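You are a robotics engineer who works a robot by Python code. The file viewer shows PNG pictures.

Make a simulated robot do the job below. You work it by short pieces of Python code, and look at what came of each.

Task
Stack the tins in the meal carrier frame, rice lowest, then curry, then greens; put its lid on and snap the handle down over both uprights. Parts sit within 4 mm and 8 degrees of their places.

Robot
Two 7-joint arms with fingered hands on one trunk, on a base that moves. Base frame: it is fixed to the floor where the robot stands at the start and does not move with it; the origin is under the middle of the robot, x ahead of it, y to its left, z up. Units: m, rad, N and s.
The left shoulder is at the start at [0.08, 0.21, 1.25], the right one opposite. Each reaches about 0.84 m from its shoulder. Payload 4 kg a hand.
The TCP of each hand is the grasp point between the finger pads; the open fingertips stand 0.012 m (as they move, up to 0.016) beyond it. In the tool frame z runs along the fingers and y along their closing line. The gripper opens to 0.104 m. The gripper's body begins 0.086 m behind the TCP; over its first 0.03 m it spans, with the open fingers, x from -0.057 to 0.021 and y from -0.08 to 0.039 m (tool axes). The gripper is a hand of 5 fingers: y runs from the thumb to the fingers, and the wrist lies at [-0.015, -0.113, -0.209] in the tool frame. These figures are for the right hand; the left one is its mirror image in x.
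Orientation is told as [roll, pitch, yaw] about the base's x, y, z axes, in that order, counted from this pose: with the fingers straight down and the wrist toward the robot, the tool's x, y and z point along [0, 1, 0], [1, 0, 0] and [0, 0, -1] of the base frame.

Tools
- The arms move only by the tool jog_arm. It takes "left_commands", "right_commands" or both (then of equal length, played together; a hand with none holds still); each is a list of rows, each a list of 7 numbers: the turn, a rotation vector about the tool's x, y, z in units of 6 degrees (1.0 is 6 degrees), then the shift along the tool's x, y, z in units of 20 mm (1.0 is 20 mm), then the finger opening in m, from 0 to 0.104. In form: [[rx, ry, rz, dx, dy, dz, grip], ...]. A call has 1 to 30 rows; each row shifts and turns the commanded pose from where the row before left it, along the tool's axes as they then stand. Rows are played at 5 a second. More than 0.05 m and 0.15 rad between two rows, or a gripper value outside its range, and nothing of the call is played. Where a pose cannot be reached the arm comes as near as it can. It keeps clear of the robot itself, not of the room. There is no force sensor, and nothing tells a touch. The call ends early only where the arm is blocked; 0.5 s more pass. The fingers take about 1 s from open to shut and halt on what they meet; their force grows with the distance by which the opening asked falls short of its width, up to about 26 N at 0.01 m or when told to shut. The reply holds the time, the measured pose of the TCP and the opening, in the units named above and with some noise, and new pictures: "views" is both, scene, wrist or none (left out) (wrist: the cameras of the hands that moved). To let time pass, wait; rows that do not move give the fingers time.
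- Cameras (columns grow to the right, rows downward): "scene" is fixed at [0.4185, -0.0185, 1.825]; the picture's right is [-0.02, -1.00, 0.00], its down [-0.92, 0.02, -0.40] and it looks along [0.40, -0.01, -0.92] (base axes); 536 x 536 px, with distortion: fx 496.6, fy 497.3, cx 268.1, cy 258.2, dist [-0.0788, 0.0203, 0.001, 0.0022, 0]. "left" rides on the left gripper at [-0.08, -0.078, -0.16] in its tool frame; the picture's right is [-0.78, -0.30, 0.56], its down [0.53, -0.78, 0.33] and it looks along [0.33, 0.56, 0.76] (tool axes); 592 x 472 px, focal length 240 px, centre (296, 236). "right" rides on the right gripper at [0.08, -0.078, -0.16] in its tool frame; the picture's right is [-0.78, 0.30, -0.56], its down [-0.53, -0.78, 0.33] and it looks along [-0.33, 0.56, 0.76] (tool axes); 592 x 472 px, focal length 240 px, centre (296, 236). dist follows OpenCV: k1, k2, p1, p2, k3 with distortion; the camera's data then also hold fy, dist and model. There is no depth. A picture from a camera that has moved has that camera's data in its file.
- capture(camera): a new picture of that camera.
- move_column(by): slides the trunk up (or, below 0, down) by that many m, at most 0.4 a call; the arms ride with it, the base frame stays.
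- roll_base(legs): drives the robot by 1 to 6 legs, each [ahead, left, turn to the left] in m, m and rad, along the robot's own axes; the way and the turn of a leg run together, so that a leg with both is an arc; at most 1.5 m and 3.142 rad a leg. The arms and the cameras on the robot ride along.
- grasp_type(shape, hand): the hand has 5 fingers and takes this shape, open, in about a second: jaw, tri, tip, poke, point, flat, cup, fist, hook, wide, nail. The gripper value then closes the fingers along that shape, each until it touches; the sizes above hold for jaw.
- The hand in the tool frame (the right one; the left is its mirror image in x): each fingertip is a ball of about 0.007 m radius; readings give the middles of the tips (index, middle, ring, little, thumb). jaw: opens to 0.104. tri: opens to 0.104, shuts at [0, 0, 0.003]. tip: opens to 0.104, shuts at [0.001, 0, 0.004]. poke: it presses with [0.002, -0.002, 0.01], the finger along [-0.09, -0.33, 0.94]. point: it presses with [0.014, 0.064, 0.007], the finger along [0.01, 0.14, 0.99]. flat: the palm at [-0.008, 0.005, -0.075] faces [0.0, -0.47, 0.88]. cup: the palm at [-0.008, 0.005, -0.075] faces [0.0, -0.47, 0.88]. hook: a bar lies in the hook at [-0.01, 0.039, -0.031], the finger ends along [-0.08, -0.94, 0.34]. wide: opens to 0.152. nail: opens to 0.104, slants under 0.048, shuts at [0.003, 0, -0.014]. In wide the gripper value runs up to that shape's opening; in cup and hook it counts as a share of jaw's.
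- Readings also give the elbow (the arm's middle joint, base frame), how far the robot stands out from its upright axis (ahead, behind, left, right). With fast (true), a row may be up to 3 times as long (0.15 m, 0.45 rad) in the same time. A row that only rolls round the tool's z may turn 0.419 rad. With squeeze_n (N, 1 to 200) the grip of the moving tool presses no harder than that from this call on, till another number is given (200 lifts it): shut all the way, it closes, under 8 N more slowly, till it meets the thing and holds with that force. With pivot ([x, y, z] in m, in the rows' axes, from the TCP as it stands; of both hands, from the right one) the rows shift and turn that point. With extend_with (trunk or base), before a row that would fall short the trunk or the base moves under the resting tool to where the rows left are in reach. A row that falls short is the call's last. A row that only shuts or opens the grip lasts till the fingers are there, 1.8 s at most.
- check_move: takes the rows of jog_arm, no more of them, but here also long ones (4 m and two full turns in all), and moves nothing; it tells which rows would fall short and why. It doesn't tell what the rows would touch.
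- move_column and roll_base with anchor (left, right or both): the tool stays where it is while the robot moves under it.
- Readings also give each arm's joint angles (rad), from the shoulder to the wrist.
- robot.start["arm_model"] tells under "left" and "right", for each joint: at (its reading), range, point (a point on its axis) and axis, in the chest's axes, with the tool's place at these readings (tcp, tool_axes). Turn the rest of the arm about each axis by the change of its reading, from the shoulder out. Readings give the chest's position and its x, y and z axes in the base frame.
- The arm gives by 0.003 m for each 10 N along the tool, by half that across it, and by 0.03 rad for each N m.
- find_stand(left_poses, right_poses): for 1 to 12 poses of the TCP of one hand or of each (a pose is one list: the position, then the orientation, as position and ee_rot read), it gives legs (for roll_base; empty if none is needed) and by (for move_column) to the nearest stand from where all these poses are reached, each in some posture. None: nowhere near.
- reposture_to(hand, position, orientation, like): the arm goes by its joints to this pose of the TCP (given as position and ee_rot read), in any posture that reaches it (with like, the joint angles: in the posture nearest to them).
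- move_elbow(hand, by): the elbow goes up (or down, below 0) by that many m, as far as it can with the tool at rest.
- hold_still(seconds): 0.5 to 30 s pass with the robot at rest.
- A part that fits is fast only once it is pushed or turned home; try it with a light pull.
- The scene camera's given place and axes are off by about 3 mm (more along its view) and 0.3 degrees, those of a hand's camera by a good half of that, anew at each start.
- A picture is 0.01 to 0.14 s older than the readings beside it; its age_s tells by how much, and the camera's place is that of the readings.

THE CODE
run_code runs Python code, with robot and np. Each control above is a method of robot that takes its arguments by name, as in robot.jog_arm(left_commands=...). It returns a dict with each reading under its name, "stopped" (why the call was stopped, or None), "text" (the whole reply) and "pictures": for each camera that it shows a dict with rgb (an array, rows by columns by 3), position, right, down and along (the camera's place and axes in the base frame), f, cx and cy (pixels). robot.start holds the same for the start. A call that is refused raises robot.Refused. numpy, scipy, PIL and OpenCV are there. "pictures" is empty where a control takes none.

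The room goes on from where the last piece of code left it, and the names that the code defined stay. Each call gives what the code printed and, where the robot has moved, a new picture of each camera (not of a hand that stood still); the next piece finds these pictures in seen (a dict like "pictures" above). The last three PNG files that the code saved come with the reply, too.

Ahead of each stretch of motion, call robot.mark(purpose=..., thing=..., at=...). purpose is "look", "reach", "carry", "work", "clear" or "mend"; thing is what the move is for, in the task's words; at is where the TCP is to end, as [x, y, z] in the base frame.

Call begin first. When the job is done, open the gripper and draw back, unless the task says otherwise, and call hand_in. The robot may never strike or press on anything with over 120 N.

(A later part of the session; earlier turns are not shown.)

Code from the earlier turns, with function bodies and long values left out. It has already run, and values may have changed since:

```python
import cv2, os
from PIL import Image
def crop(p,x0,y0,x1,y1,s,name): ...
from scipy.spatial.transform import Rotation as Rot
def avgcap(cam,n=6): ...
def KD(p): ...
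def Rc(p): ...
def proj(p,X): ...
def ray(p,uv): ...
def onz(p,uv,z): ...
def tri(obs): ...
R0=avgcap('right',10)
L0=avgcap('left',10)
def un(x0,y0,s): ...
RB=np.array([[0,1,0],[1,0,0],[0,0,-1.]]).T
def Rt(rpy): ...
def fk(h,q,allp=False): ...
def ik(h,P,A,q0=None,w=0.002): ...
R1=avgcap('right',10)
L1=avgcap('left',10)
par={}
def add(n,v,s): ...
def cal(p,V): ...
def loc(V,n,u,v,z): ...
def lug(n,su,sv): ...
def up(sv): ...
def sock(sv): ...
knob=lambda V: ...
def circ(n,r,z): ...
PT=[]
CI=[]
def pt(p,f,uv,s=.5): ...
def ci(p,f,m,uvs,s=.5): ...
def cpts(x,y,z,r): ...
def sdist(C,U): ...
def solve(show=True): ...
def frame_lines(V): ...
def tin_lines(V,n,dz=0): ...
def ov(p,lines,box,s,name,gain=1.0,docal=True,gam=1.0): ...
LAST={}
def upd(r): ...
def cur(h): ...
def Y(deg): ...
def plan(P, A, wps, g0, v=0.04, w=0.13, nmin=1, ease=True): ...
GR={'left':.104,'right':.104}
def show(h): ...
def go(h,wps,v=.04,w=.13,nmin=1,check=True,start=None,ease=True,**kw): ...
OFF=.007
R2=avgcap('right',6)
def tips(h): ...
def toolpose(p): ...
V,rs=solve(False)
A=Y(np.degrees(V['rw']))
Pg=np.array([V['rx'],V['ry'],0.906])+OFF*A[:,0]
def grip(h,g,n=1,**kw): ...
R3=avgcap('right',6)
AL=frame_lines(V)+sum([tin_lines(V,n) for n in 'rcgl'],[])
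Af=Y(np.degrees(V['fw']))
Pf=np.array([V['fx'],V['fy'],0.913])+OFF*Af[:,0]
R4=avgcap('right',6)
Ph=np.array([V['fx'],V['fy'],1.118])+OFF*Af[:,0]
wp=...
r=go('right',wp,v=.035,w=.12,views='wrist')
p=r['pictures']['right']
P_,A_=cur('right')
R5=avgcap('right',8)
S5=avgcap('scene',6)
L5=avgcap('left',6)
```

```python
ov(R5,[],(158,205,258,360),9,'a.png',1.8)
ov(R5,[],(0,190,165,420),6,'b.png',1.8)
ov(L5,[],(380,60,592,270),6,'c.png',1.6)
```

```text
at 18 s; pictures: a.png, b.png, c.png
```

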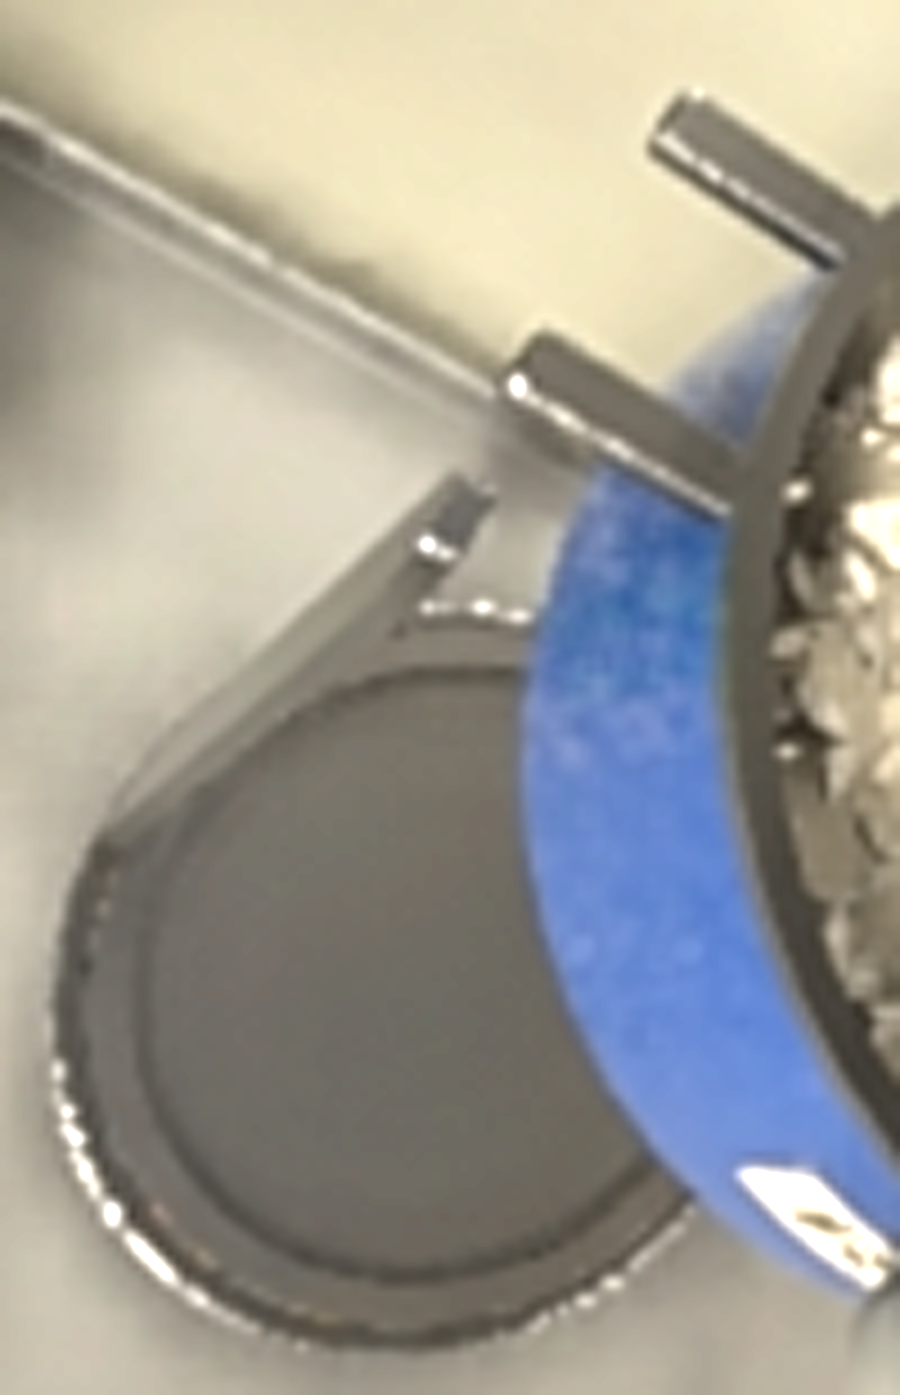

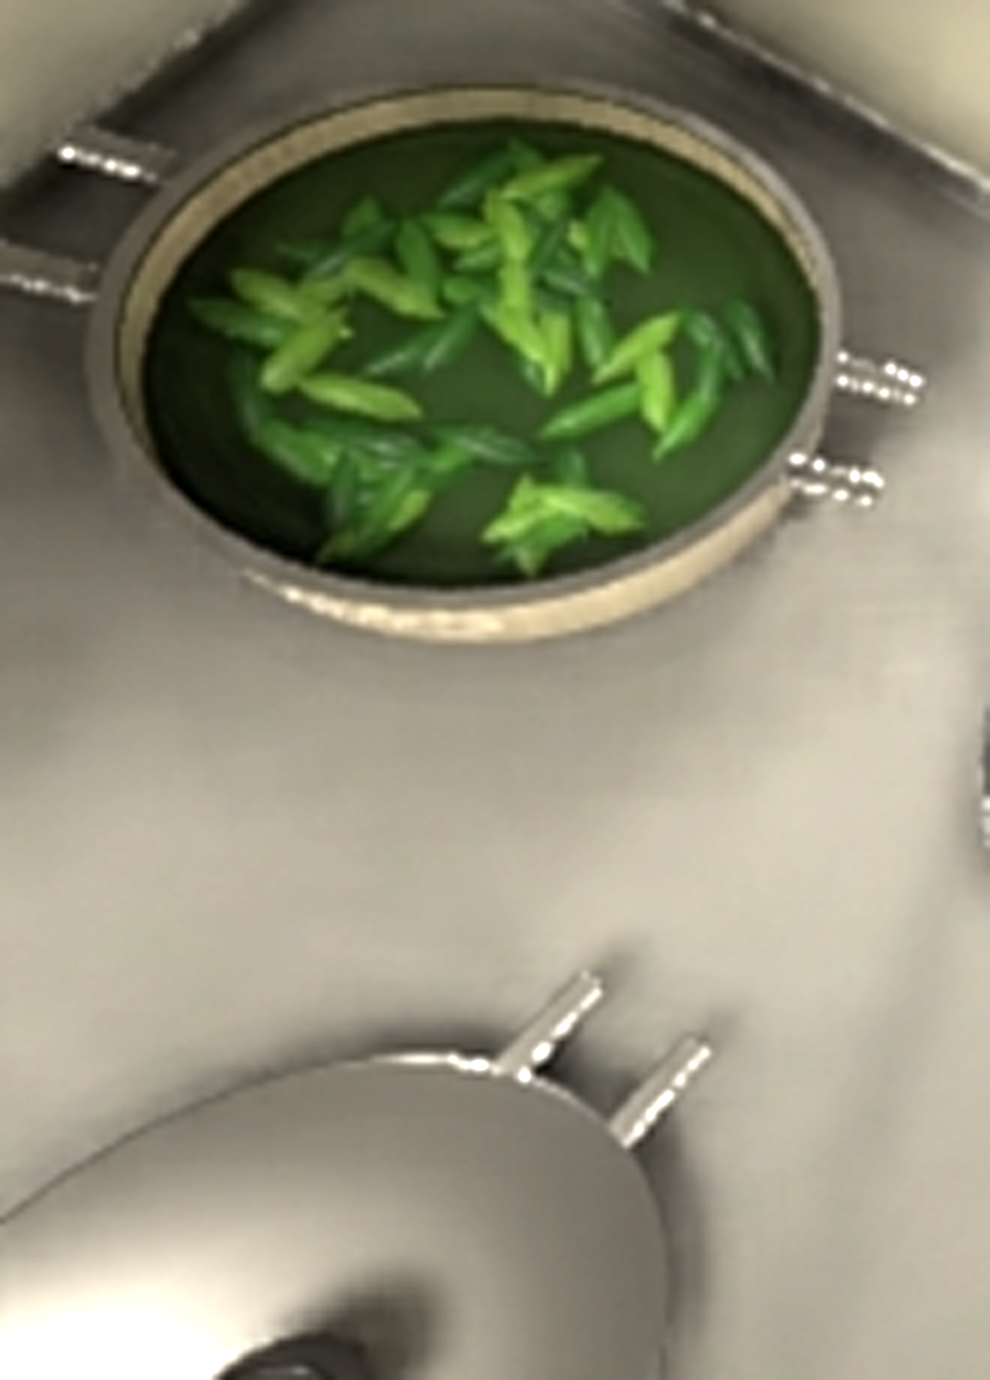

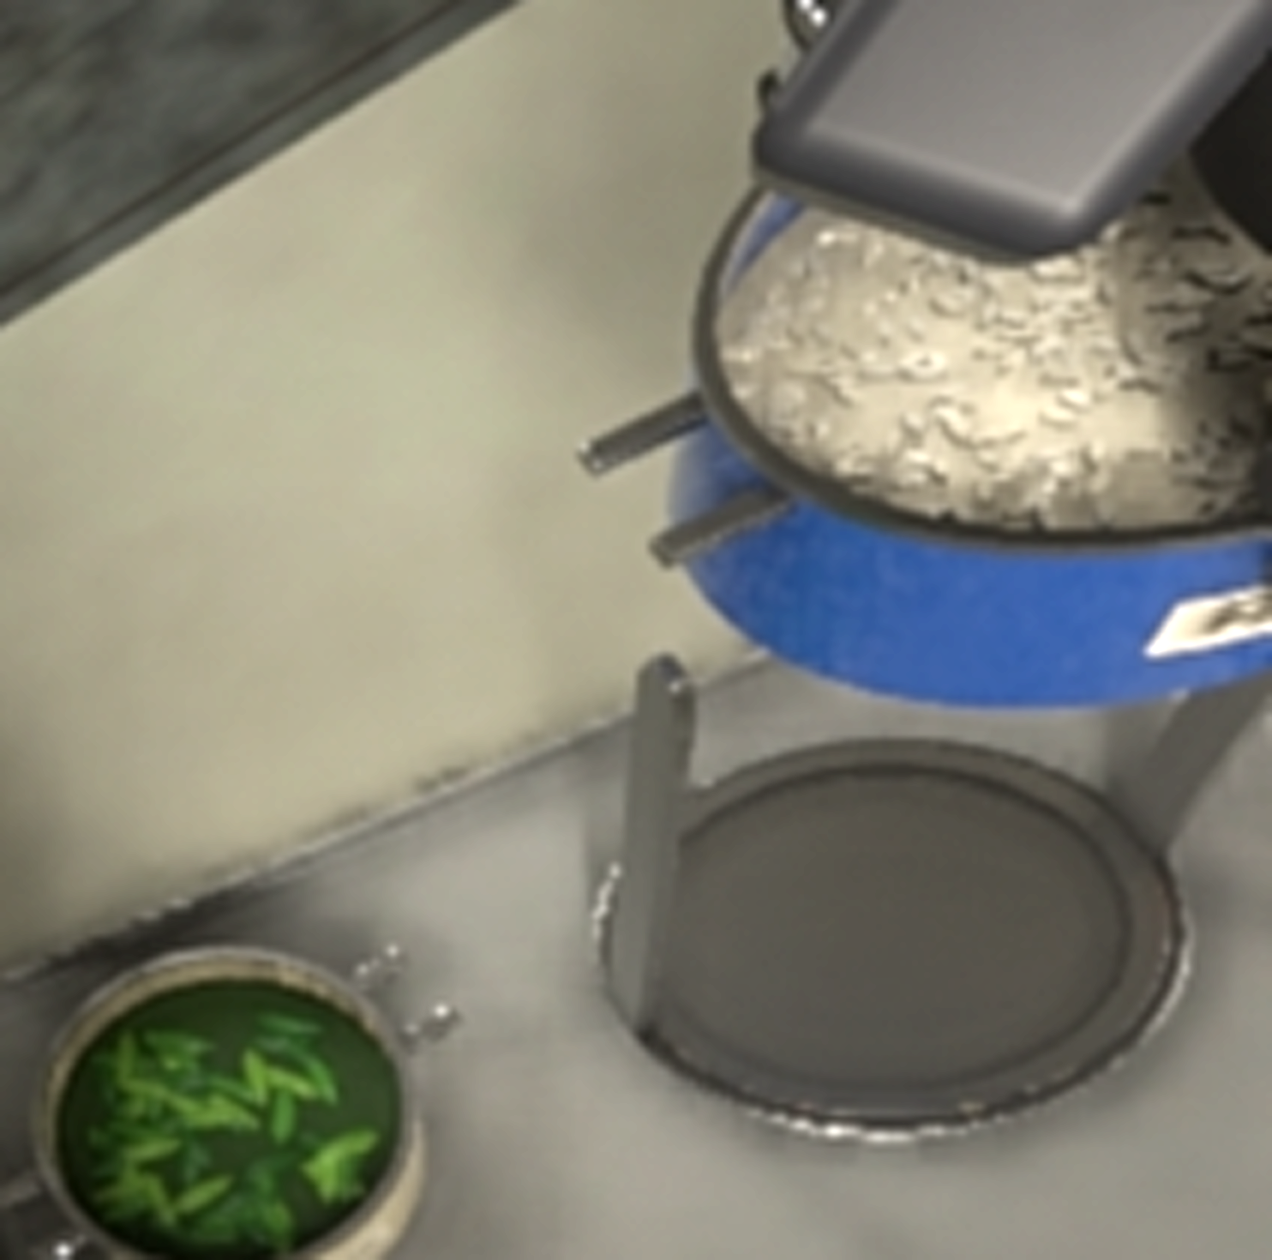

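```python
import time
def sdist(C,U):
    m=(C[1:]+C[:-1])/2;i=((U[:,None]-m[None])**2).sum(2).argmin(1);t=C[i+1]-C[i];t/=np.linalg.norm(t,axis=1,keepdims=True)+1e-12
    e=U-C[i];return t[:,0]*e[:,1]-t[:,1]*e[:,0]
def view(p,name,sp=.0007,sr=.002):
    p['id']=name
    if name+'_t0' not in par:
        for i in range(3): add(f'{name}_t{i}',0,sp);add(f'{name}_r{i}',0,sr)
for p,n in((R0,'R0'),(R1,'R1'),(R2,'R2'),(R5,'R5'),(L0,'L0'),(L1,'L1'),(L5,'L5')): view(p,n)
def cal(p,V):
    n=p['cam'];R=Rc(p);q=dict(p);t=np.array([V[f'{n}t{i}'] for i in range(3)]);w=np.array([V[f'{n}r{i}'] for i in range(3)])
    if 'id' in p and p['id']+'_t0' in V:
        t=t+[V[f"{p['id']}_t{i}"] for i in range(3)];w=w+[V[f"{p['id']}_r{i}"] for i in range(3)]
    q['position']=p['position']+R.T@t;R2=cv2.Rodrigues(w)[0]@R
    q['right'],q['down'],q['along']=R2;q['Rm']=R2;return q
_Rc=Rc
def Rc(p):
    if 'Rm' not in p: p['Rm']=_Rc(p)
    return p['Rm']
class Spy(dict):
    def __getitem__(s,k): s.used.add(k);return dict.__getitem__(s,k)
def one(o,V,cp):
    p,fn,U,s=o;X=fn(V)
    if U.ndim==1: return (proj(cp,X)[0]-U)/s
    if isinstance(X,tuple): X=cpts(*X)
    return sdist(proj(cp,X),U)/s
def solve(show=True,iters=8):
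    names=list(par);x=np.array([par[n][0] for n in names],float);x0=np.array([par[n][1] for n in names]);sg=np.array([par[n][2] for n in names]);idx={n:i for i,n in enumerate(names)}
    O=PT+CI
    for it in range(iters):
        V=dict(zip(names,x));H=np.diag(1/sg**2);g=(x-x0)/sg**2;res=[]
        for o in O:
            S=Spy(V);S.used=set();cp=cal(o[0],S);cu=set(S.used);S.used=set();r0=one(o,S,cp);us=list(cu|S.used);J=[]
            for n in us:
                V[n]+=1e-6;J.append((one(o,V,cal(o[0],V) if n in cu else cp)-r0)/1e-6);V[n]-=1e-6
            J=np.array(J).T;w=1/np.sqrt(1+(r0/1.5)**2);ii=[idx[n] for n in us]
            H[np.ix_(ii,ii)]+=J.T@(J*w[:,None]);g[ii]+=J.T@(w*r0);res.append(r0)
        dx=np.linalg.solve(H,-g);x+=dx
        if np.abs(dx).max()<5e-5: break
    sd=np.sqrt(np.diag(np.linalg.inv(H)))
    for n,v in zip(names,x): par[n][0]=v
    if show:
        print('rms',np.sqrt(np.mean(np.concatenate(res)**2)),'it',it)
        print('; '.join(f"{n}={np.degrees(v):.1f}d±{np.degrees(s):.1f}" if (n[-1]=='w' or n[-2:] in('_a','_b')) else f"{n}={v:.4f}±{s*1e3:.1f}" for n,v,s in zip(names,x,sd) if (show is True and '_t' not in n and '_r' not in n) or (show is not True and n.startswith(show))))
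    return dict(zip(names,x)),res
# a held part: rim centre, yaw and two tilts
def held(n,x,y,z,w):
    add(n+'x',x,.05);add(n+'y',y,.05);add(n+'z',z,.05);add(n+'w',w,.5);add(n+'_a',0,.05);add(n+'_b',0,.05)
def hR(V,n): return cv2.Rodrigues(np.array([0,0,V[n+'w']]))[0]@cv2.Rodrigues(np.array([V[n+'_a'],V[n+'_b'],0]))[0]
def hl(V,n,X): return np.array(X)@hR(V,n).T+[V[n+'x'],V[n+'y'],V[n+'z']]
hrim=lambda n:(lambda V:hl(V,n,cpts(0,0,0,V['rr'])))
hbot=lambda n:(lambda V:hl(V,n,cpts(0,0,V['zb']-V['zr'],V['rb'])))
hlug=lambda n,su,sv:(lambda V:hl(V,n,[su*V['ls'],sv*V['lt'],V['zl']-V['zr']]))
held('T1',.913,-.081,1.13,V['fw'])
m=un(150,170,5);m9=un(158,205,9);mb=un(0,190,6);ml=un(380,60,6);ms=un(230,120,8)
ci(R5,hrim('T1'),m,[(457,540),(480,400),(540,305),(620,250),(710,228),(900,335),(965,430),(475,680),(530,790)],.6)
pt(R5,hlug('T1',1,1),m9(670,122),.6);pt(R5,hlug('T1',-1,1),m9(520,362),.6)
ci(R5,hbot('T1'),m9,[(520,760),(555,550),(670,385),(800,275),(560,1000),(660,1170),(790,1275)],.6)
pt(R5,up(1),m9(456,517),.5)
ci(R5,circ('f','fr','fz'),m9,[(52,1010),(110,1225),(380,1352),(600,1298),(480,603),(90,850)],.7)
ci(R5,circ('g','rr','zr'),mb,[(102,350),(250,140),(500,80),(740,160),(832,330),(720,545),(450,598),(200,530)])
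pt(R5,lug('g',1,-1),mb(920,388));pt(R5,lug('g',-1,-1),mb(879,490));pt(R5,lug('g',1,1),mb(65,140),.7)
pt(R5,lug('l',1,-1),mb(596,977));pt(R5,lug('l',-1,-1),mb(703,1043))
ci(R5,circ('l','lr','lz'),mb,[(10,1215),(200,1105),(420,1052),(570,1090),(672,1280)])
ci(L5,hrim('T1'),ml,[(705,340),(740,205),(745,440),(850,505),(1050,543),(1230,535)],.6)
pt(L5,hlug('T1',1,1),ml(587,460),.6);pt(L5,hlug('T1',-1,1),ml(658,555),.6)
ci(L5,hbot('T1'),ml,[(665,500),(720,605),(850,685),(1030,709),(1200,690)],.6)
pt(L5,up(1),ml(670,670),.5)
ci(L5,circ('f','fr','fz'),ml,[(595,930),(900,738),(1192,930),(890,1138),(700,1085),(1100,1075)],.7)
ci(L5,circ('g','rr','zr'),ml,[(40,1120),(230,953),(408,1100),(100,1000)])
pt(L5,lug('g',1,-1),ml(402,955),.7);pt(L5,lug('g',-1,-1),ml(458,1013),.7)
ci(S5,hrim('T1'),ms,[(275,250),(310,365),(390,440),(550,475),(620,467)],.5)
pt(S5,hlug('T1',1,1),ms(197,168));pt(S5,hlug('T1',-1,1),ms(180,265))
ci(S5,hbot('T1'),ms,[(520,595),(400,570),(300,485),(630,570)],.6)
t=time.time();V,res=solve();print(time.time()-t)
def rel(n):
    w=V['fw'];dx=np.array([V[n+'x']-V['fx'],V[n+'y']-V['fy']]);print(n,'vs frame: u,v mm',1e3*np.array([[np.cos(w),np.sin(w)],[-np.sin(w),np.cos(w)]])@dx,'yaw',np.degrees(V[n+'w']-w).round(2),'tilt',np.degrees([V[n+'_a'],V[n+'_b']]).round(2),'z',round(V[n+'z'],4))
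rel('T1');print(toolpose(R5)[0],np.degrees(Rot.from_matrix(toolpose(R5)[1]@RB.T).as_euler('xyz')))
for n in('R0','R1','R2','R5','L0','L1','L5'): print(n,np.array([V[f'{n}_{k}{i}'] for k in 'tr' for i in range(3)])*1e3)
```

```text
rms 0.9712478169023021 it 5
St0=0.0049±1.9; Sr0=0.0006±2.0; St1=-0.0019±2.0; Sr1=-0.0031±2.0; St2=0.0024±2.0; Sr2=-0.0014±1.8; Rt0=0.0016±1.0; Rr0=0.0009±1.6; Rt1=0.0007±0.8; Rr1=-0.0001±1.5; Rt2=0.0015±1.4; Rr2=-0.0011±1.6; Lt0=0.0004±1.2; Lr0=-0.0009±1.9; Lt1=-0.0007±1.1; Lr1=0.0021±1.8; Lt2=0.0006±1.5; Lr2=0.0013±1.8; rx=0.7391±0.7; ry=-0.1747±0.7; rw=78.9d±0.2; cx=0.8810±0.9; cy=-0.2555±0.8; cw=-16.0d±0.3; gx=0.9436±1.0; gy=0.0957±1.0; gw=2.6d±0.3; lx=0.7628±0.9; ly=0.0458±0.9; lw=69.6d±0.2; fx=0.9126±0.9; fy=-0.0797±0.8; fw=-9.8d±0.4; hx=0.7699±1.0; hy=0.1645±1.2; hw=84.5d±0.4; zr=0.9165±1.9; rr=0.0538±0.1; lt=0.0718±0.2; ls=0.0123±0.1; zl=0.9121±1.9; lr=0.0549±0.2; lz=0.8742±1.9; llz=0.8726±1.9; kz=0.8956±2.0; fu=0.0603±0.3; ft=1.0689±1.7; fr=0.0629±0.3; fz=0.8697±2.1; hz=0.8807±2.0; hs=0.0602±0.4; zb=0.8704±2.1; rb=0.0551±0.4; T1x=0.9159±0.9; T1y=-0.0840±0.7; T1z=1.1256±1.8; T1w=-10.5d±0.3; T1_a=2.3d±0.4; T1_b=-0.7d±0.4
2.637028455734253
T1 vs frame: u,v mm [ 3.9677 -3.6663] yaw -0.67 tilt [ 2.33 -0.72] z 1.1256
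[ 0.9149 -0.0747  1.1176] [ -0.1584   0.333  -10.2655]
R0 [-0.0254  0.3617 -0.0613 -0.1205  0.6482  0.6051]
R1 [ 0.1338 -0.0277 -0.0226  0.2123  0.5799 -1.2989]
R2 [ 0.2472 -0.2914  0.3415 -0.4635 -0.7732 -0.2113]
R5 [-0.1172  0.0668 -0.1712  0.7624 -0.485   0.4222]
L0 [-0.1186  0.1385 -0.0665  0.1853 -1.361   0.611 ]
L1 [-0.0254  0.0038  0.5045 -0.57    2.5658  0.8425]
L5 [ 0.2047 -0.2463 -0.4045  0.0032 -0.26   -0.8903]
at 18 s; pictures: none, as the robot has not moved
```

```python
def held_lines(n):
    L=[hrim(n)(V),hbot(n)(V)]
    for su in(1,-1):
        for sv in(1,-1): L.append(hl(V,n,[[su*V['ls'],sv*v,V['zl']-V['zr']] for v in(.054,V['lt'])]))
    return L
for o,r_ in zip(PT+CI,res):
    if o[0] is R5 or o[0] is L5 or o[0] is S5 or o[0] is R2: print(o[0].get('id','S5'),np.atleast_2d(o[2])[0].round(0),(r_*o[3]).round(1))
ov(R5,frame_lines(V)+held_lines('T1'),(150,190,370,400),6,'a.png',1.6)
ov(R2,tin_lines(V,'r')+[cpts(V['rx'],V['ry'],V['zb'],V['rb'])],(180,220,340,380),7,'b.png',1.6)
ov(L5,frame_lines(V)+held_lines('T1'),(440,70,592,270),6,'c.png',1.6)
```

```text
R2 [211. 244.] [-0.2  0.6]
R2 [196. 268.] [-0.3  1.1]
R2 [270. 123.] [-0.3 -0. ]
R2 [262. 130.] [-0.   0.1]
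R2 [310. 153.] [0.1 0.1]
R2 [287.  90.] [ 0.1 -0. ]
R2 [340. 134.] [0.1 0.1]
R2 [389. 149.] [ 0.1 -0.1]
R2 [397. 155.] [ 0.1 -0.2]
R2 [518. 178.] [ 0.3 -0.1]
R5 [232. 218.] [ 0.1 -0.1]
R5 [215. 245.] [0.1 0.4]
R5 [208. 262.] [ 0.7 -0. ]
R5 [153. 254.] [0.8 0.2]
R5 [146. 271.] [0.3 0.2]
R5 [ 10. 213.] [-0.   0.6]
R5 [ 99. 352.] [-0.2  0. ]
R5 [117. 363.] [-0.3 -0.2]
L5 [477. 136.] [-0.1 -0.1]
L5 [489. 152.] [ 0.  -0.4]
L5 [491. 171.] [-0.1 -0.4]
L5 [447. 219.] [-0.2  0.1]
L5 [456. 228.] [-0.2 -0. ]
S5 [254. 141.] [0.6 0.2]
S5 [252. 153.] [ 0.3 -0.1]
R2 [217. 300.] [-0.3  0.8 -0.5  0.1 -1.9 -3.2 -0.4  1.4  0.9]
R2 [201. 308.] [-0.3 -0.5  0.7 -0.1]
R2 [270. 150.] [-0.1 -0.2  0.5 -0.3 -0.7 -0.1]
R2 [379. 162.] [-0.3 -0.6  0.5 -0.2 -0. ]
R2 [344. 407.] [-0.6  0.5  0.4  1.1  1.1]
R5 [241. 278.] [-0.8 -0.2 -0.3 -0.3  1.  -0.6 -0.1 -0.1 -0.4]
R5 [215. 289.] [-0.1  0.3 -1.   0.5  0.3  0.4  0. ]
R5 [163. 317.] [-0.   1.  -0.3  0.7  0.5 -0.2]
R5 [ 17. 248.] [-0.   0.  -0.  -0.5  0.   3.7 -0.5  0.1]
R5 [  1. 392.] [-0.1 -0.3  0.8  0.4 -0.3]
L5 [497. 116.] [0.1 2.  0.6 0.1 0.1 0.9]
L5 [490. 143.] [ 0.2 -1.5 -0.5 -0.4  0. ]
L5 [479. 215.] [ 0.2 -0.   0.3  0.4 -0.7 -0.4]
L5 [386. 246.] [-0.2  0.3 -0.3 -0. ]
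S5 [264. 151.] [-0.3  0.   0.4 -0.1  0.3]
S5 [295. 194.] [ 0.3  0.3 -0.3  0. ]
at 18 s; pictures: a.png, b.png, c.png
```

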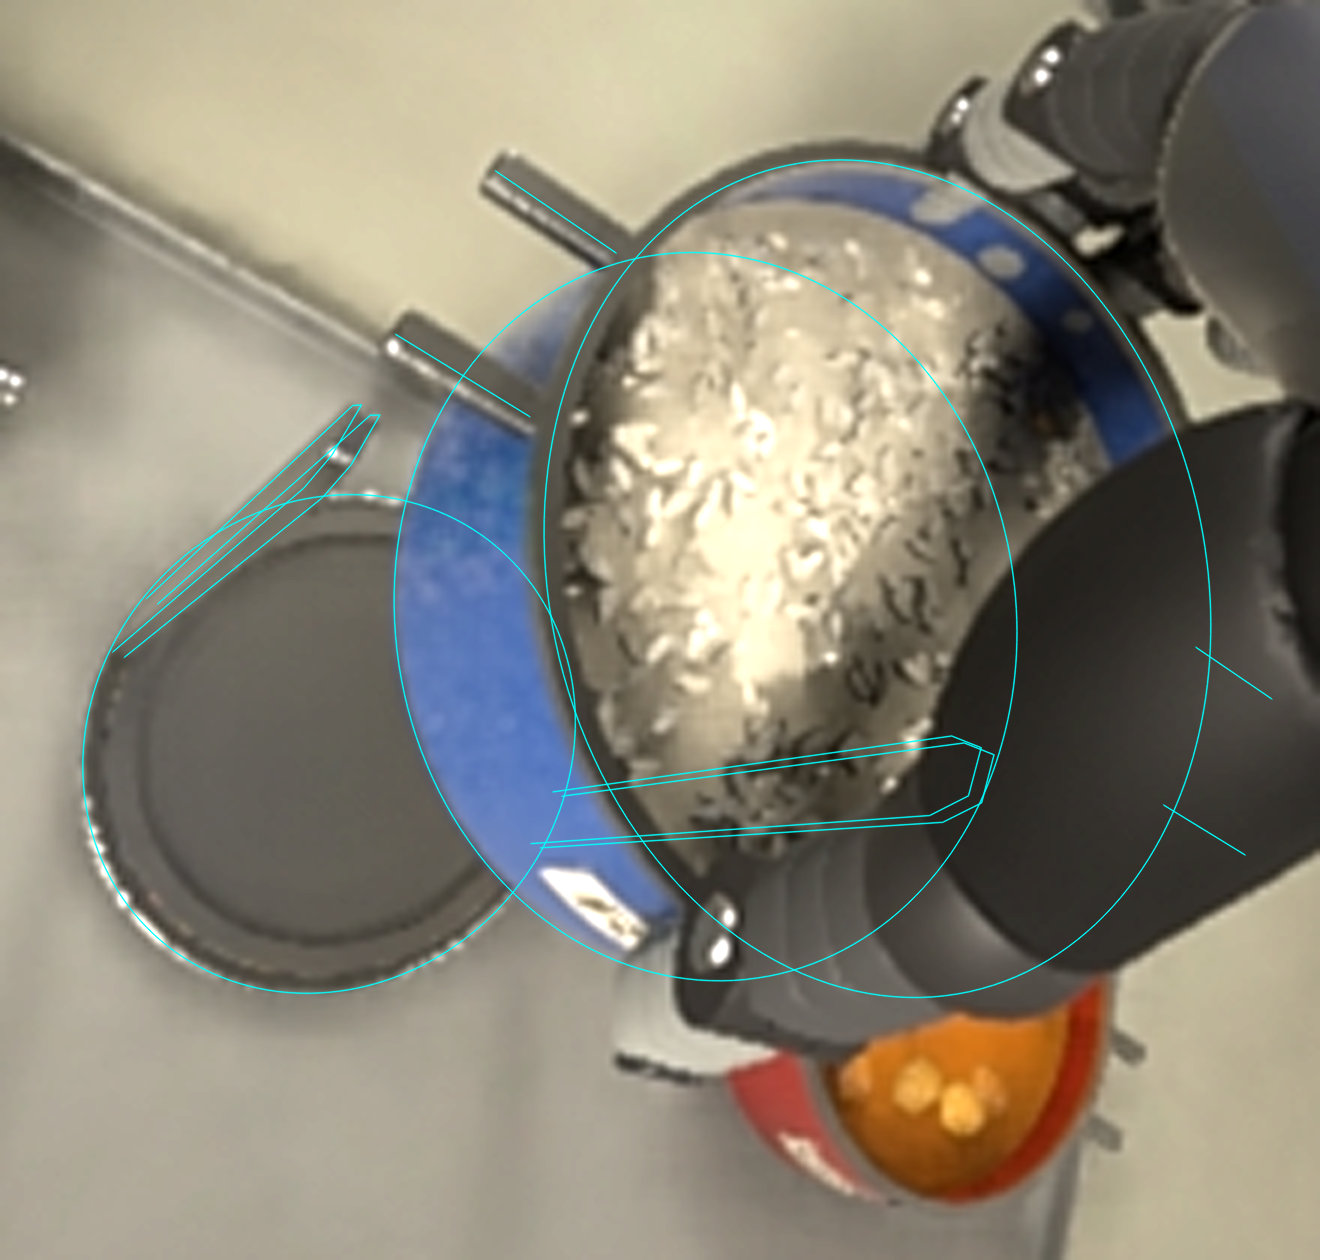

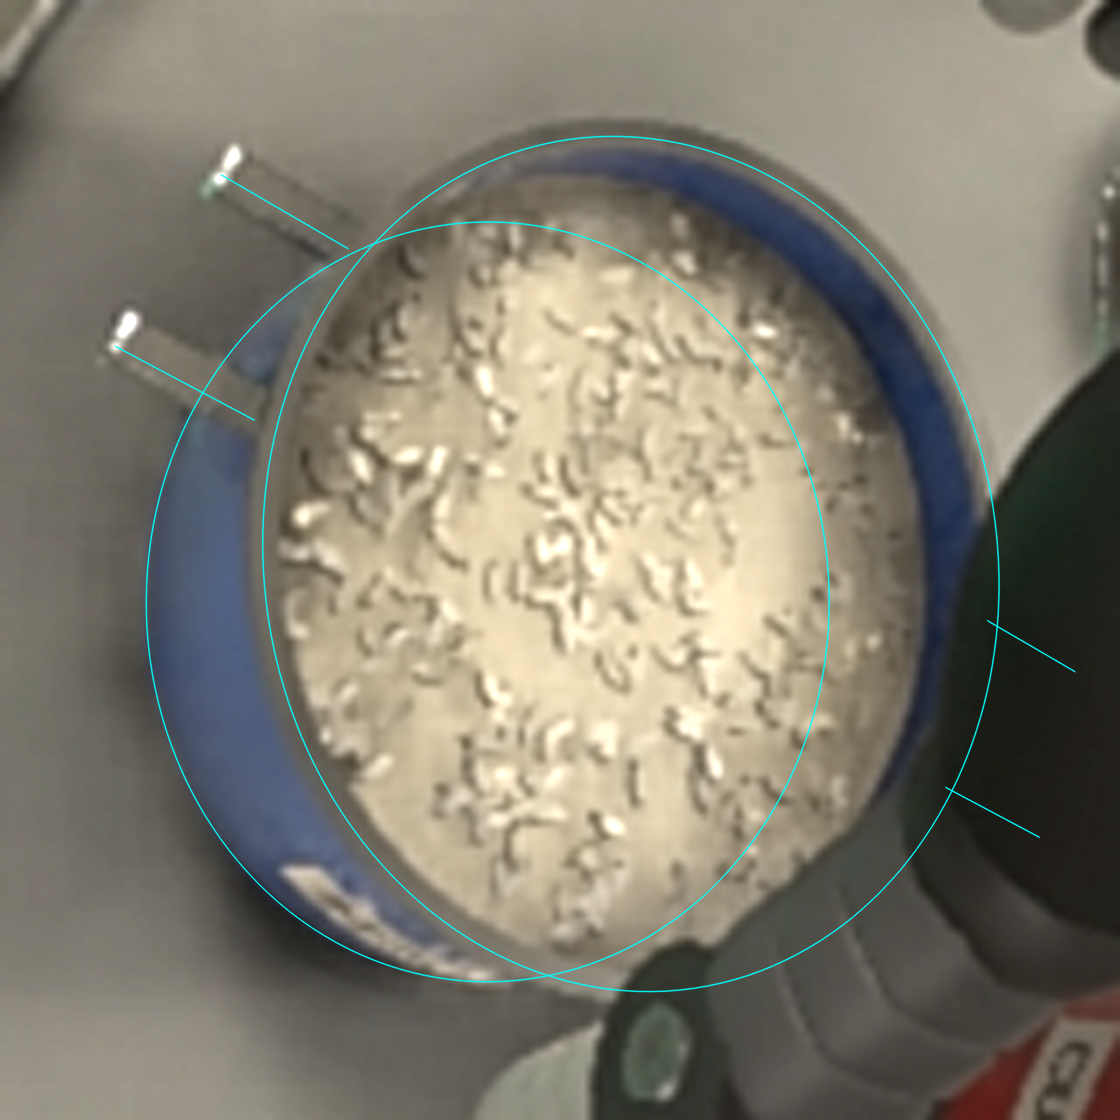

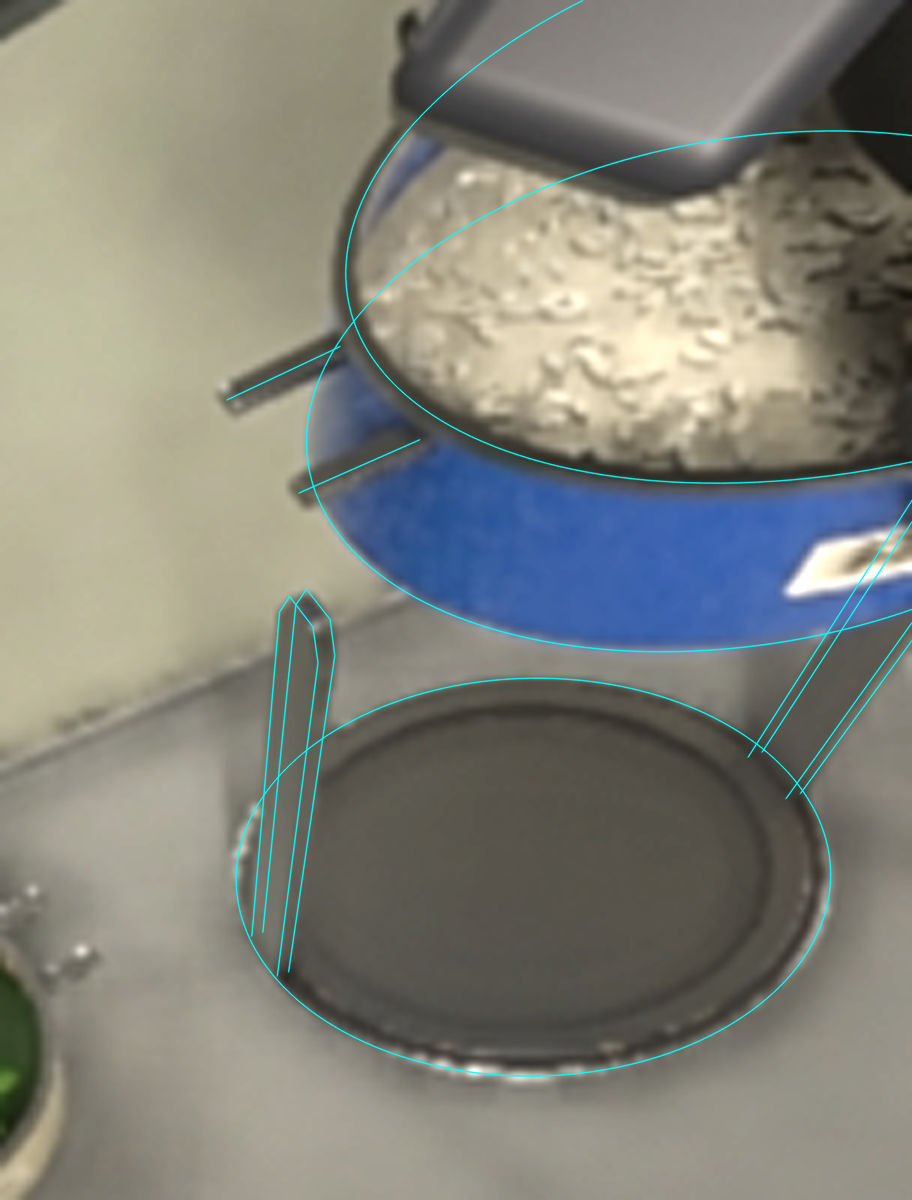

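```python
def aim(n,p,z,ktilt=1.0,du=0,dv=0):
    # tool pose that puts held part n on the frame's axis with its reference point at height z
    P,A=toolpose(p);Ro=hR(V,n);Po=np.array([V[n+'x'],V[n+'y'],V[n+'z']])
    Rd=cv2.Rodrigues(np.array([0,0,V['fw']]))[0]@cv2.Rodrigues((1-ktilt)*np.array([V[n+'_a'],V[n+'_b'],0]))[0]
    D=Rd@Ro.T;return loc(V,'f',du,dv,z)+D@(P-Po),D@A
P5,A5=toolpose(R5)
Pa,Aa=aim('T1',R5,1.122,.75);Pb,_=aim('T1',R5,1.082,.75)
print(Pa,Pb)
r=go('right',[(Pa,Aa,.092),(Pb,Aa,.092)],v=.012,w=.03,start=(P5,A5),check=False)
R6=avgcap('right',8);R6['cam']='R';S6=avgcap('scene',6);S6['cam']='S';L6=avgcap('left',6);L6['cam']='L'
ov(R6,[],(158,205,258,360),9,'a.png',1.8)
ov(L6,[],(440,100,592,270),7,'b.png',1.6)
ov(S6,[],(230,120,370,260),8,'c.png',1.4)
```

```text
[ 0.9114 -0.0706  1.1138] [ 0.9114 -0.0706  1.0738]
right [ 0.9125 -0.0701  1.0736] [-1.95  0.8  -9.63] gap 0.1011 q [0.061, 1.07, -0.925, 1.258, 0.29, -1.604, 0.929] t 19.7 stopped None
 err [ 1.1473  0.5167 -0.1896] [-0.06 -0.07 -0.01]
at 20 s; pictures: scene, right, a.png, b.png, c.png
```

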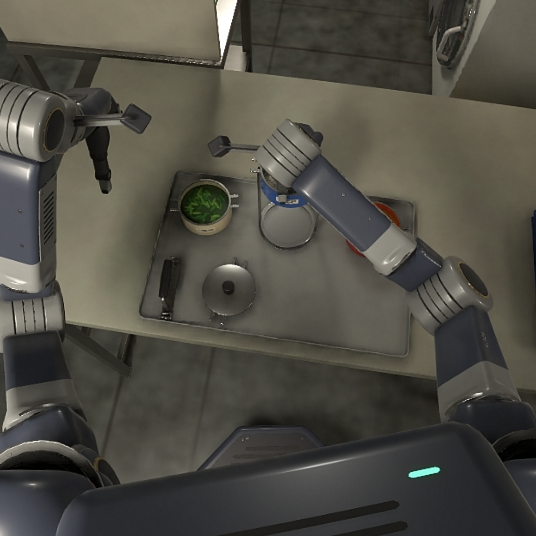

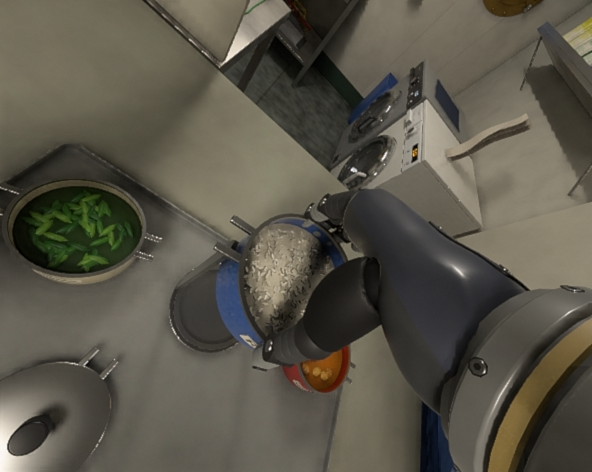

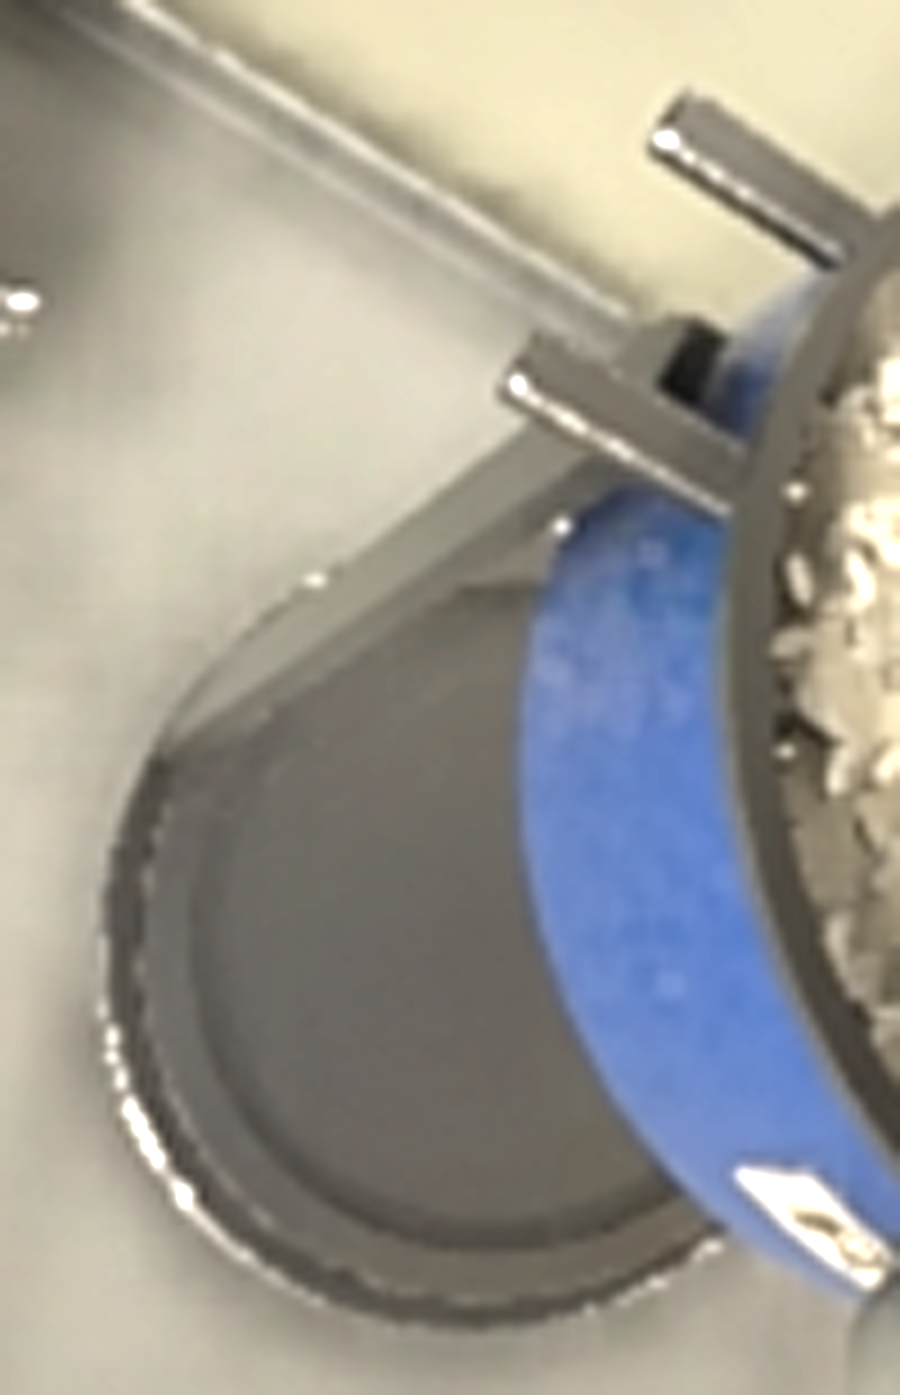

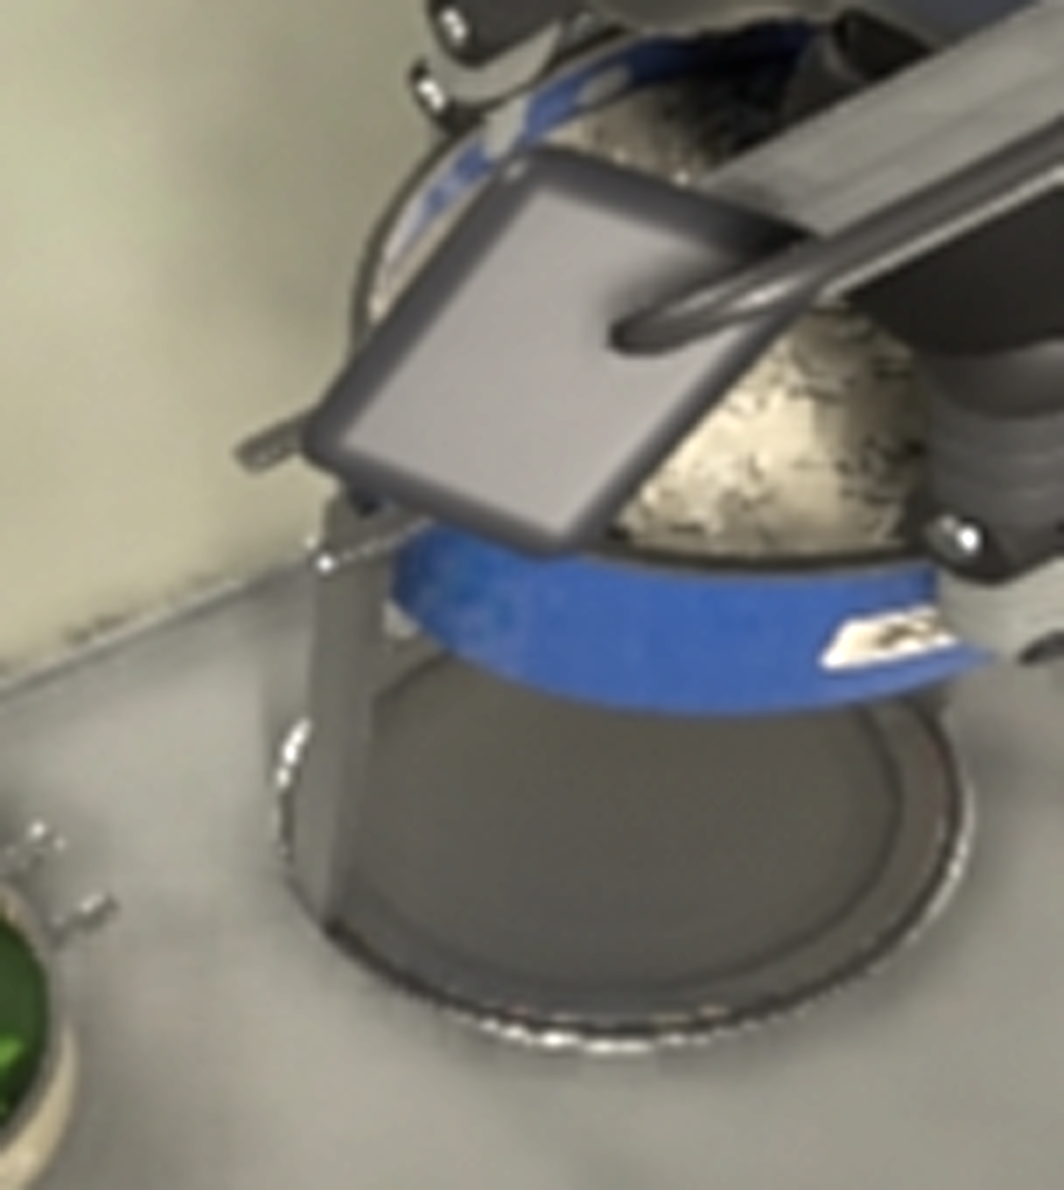

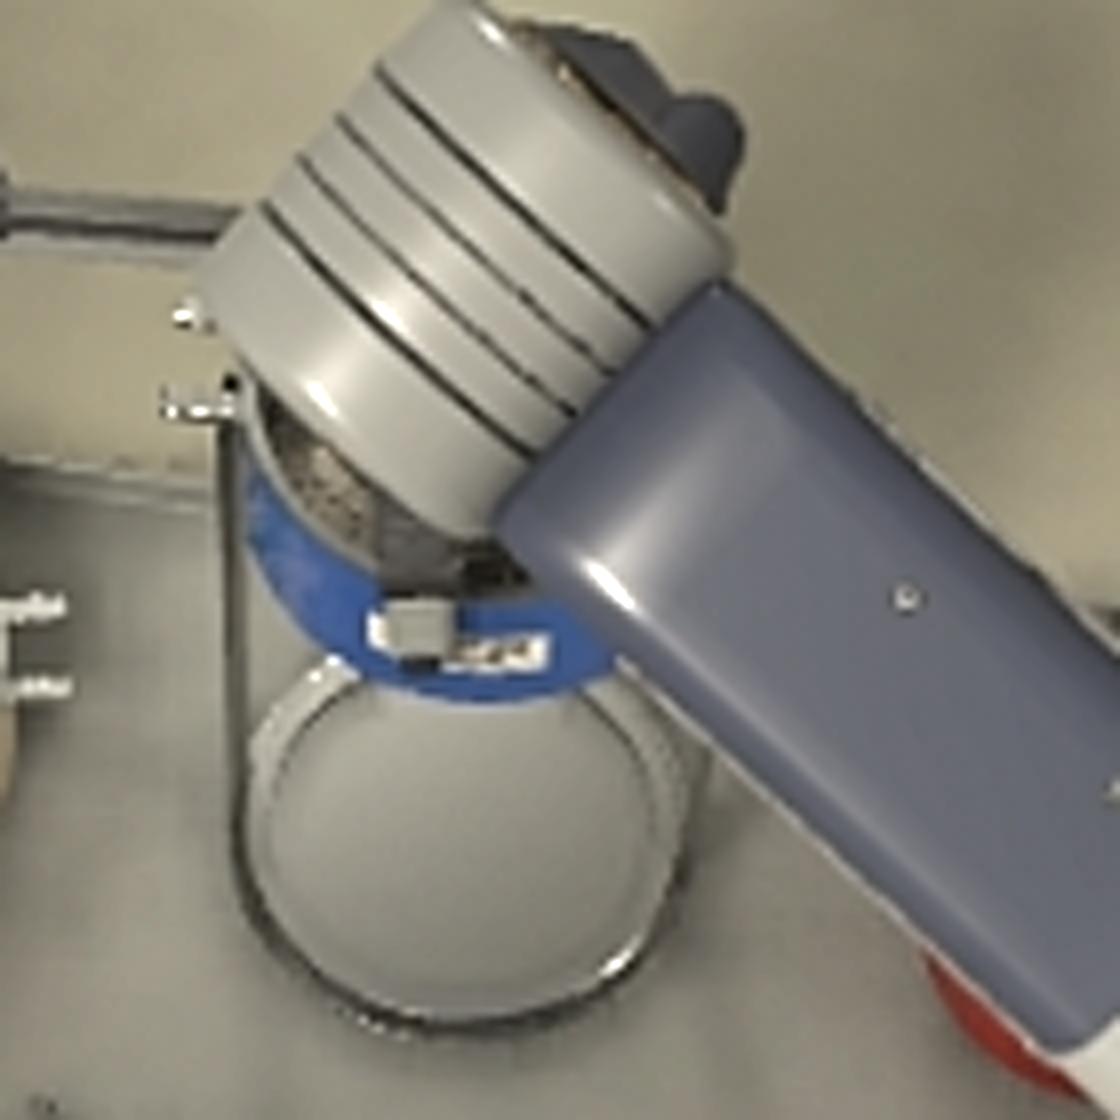

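```python
def inhand(n,p):
    P,A=toolpose(p);return A.T@(np.array([V[n+'x'],V[n+'y'],V[n+'z']])-P),A.T@hR(V,n)
IH=inhand('T1',R5);print(IH)
def now_obj(IH,p):
    P,A=toolpose(p);return P+A@IH[0],A@IH[1]
def setobj(n,Po,Ro):
    w=np.arctan2(Ro[1,0],Ro[0,0]);ab=Rot.from_matrix(cv2.Rodrigues(np.array([0,0,-w]))[0]@Ro).as_rotvec()
    V.update({n+'x':Po[0],n+'y':Po[1],n+'z':Po[2],n+'w':w+ab[2],n+'_a':ab[0],n+'_b':ab[1]})
Po,Ro=now_obj(IH,R6);setobj('N',Po,Ro);rel('N')
X=onz(cal(R6,V),m9(692,367),V['ft']);print('upright top in tin frame',Ro.T@(X-Po)*1e3)
ov(R6,frame_lines(V)+held_lines('N'),(200,205,260,275),16,'a.png',1.8)
```

```text
(array([-0.009 ,  0.0026, -0.008 ]), array([[-0.0046,  0.9991, -0.0433],
       [ 0.9998,  0.0038, -0.0185],
       [-0.0184, -0.0434, -0.9989]]))
N vs frame: u,v mm [-0.422   1.5291] yaw -0.02 tilt [ 0.39 -0.26] z 1.0805
upright top in tin frame [ -1.113   59.1261 -12.0259]
at 20 s; pictures: a.png
```

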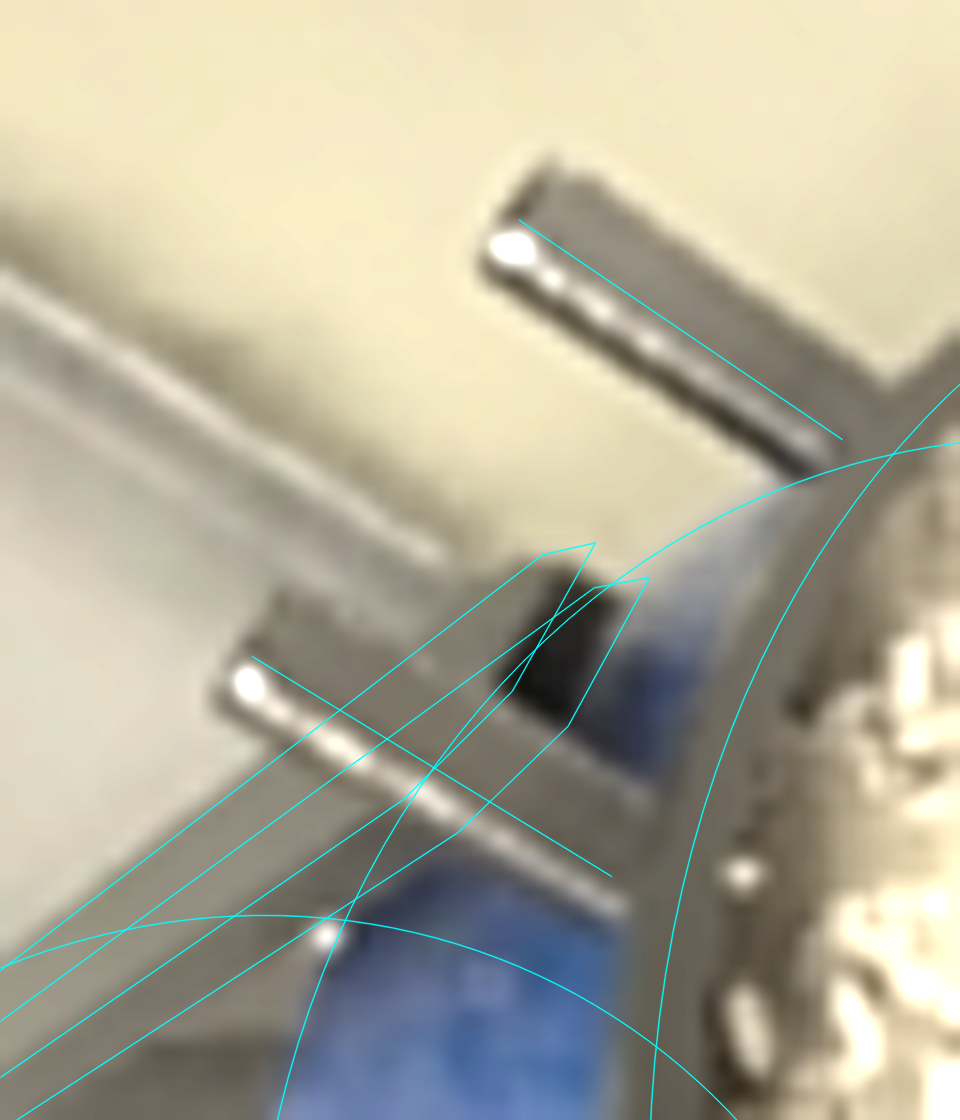

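```python
P6,A6=toolpose(R6)
U=np.array([np.cos(V['fw']),np.sin(V['fw']),0]);W=np.array([-np.sin(V['fw']),np.cos(V['fw']),0]);Z=np.array([0,0,1.])
Pc=P6-.0006*U-.0008*W
r=go('right',[(Pc-.006*Z,A6,.092),(np.r_[Pc[:2],0.975],A6,.092)],v=.014,start=(P6,A6),check=False)
R7=avgcap('right',6);R7['cam']='R';L7=avgcap('left',6);L7['cam']='L'
setobj('N',*now_obj(IH,R7));rel('N')
ov(R7,frame_lines(V)+held_lines('N'),(150,170,400,400),5,'a.png',1.8)
ov(L7,frame_lines(V),(420,60,592,290),6,'b.png',1.6)
```

```text
right [ 0.9107 -0.0713  0.975 ] [-1.95  0.8  -9.68] gap 0.1001 q [0.073, 0.913, -0.997, 1.166, 0.192, -1.395, 0.986] t 21.8 stopped None
 err [ 0.2189 -1.5484  0.    ] [ 0.14 -0.02 -0.04]
N vs frame: u,v mm [-0.8048 -0.0175] yaw 0.01 tilt [ 0.4  -0.26] z 0.9841
at 22 s; pictures: scene, right, a.png, b.png
```

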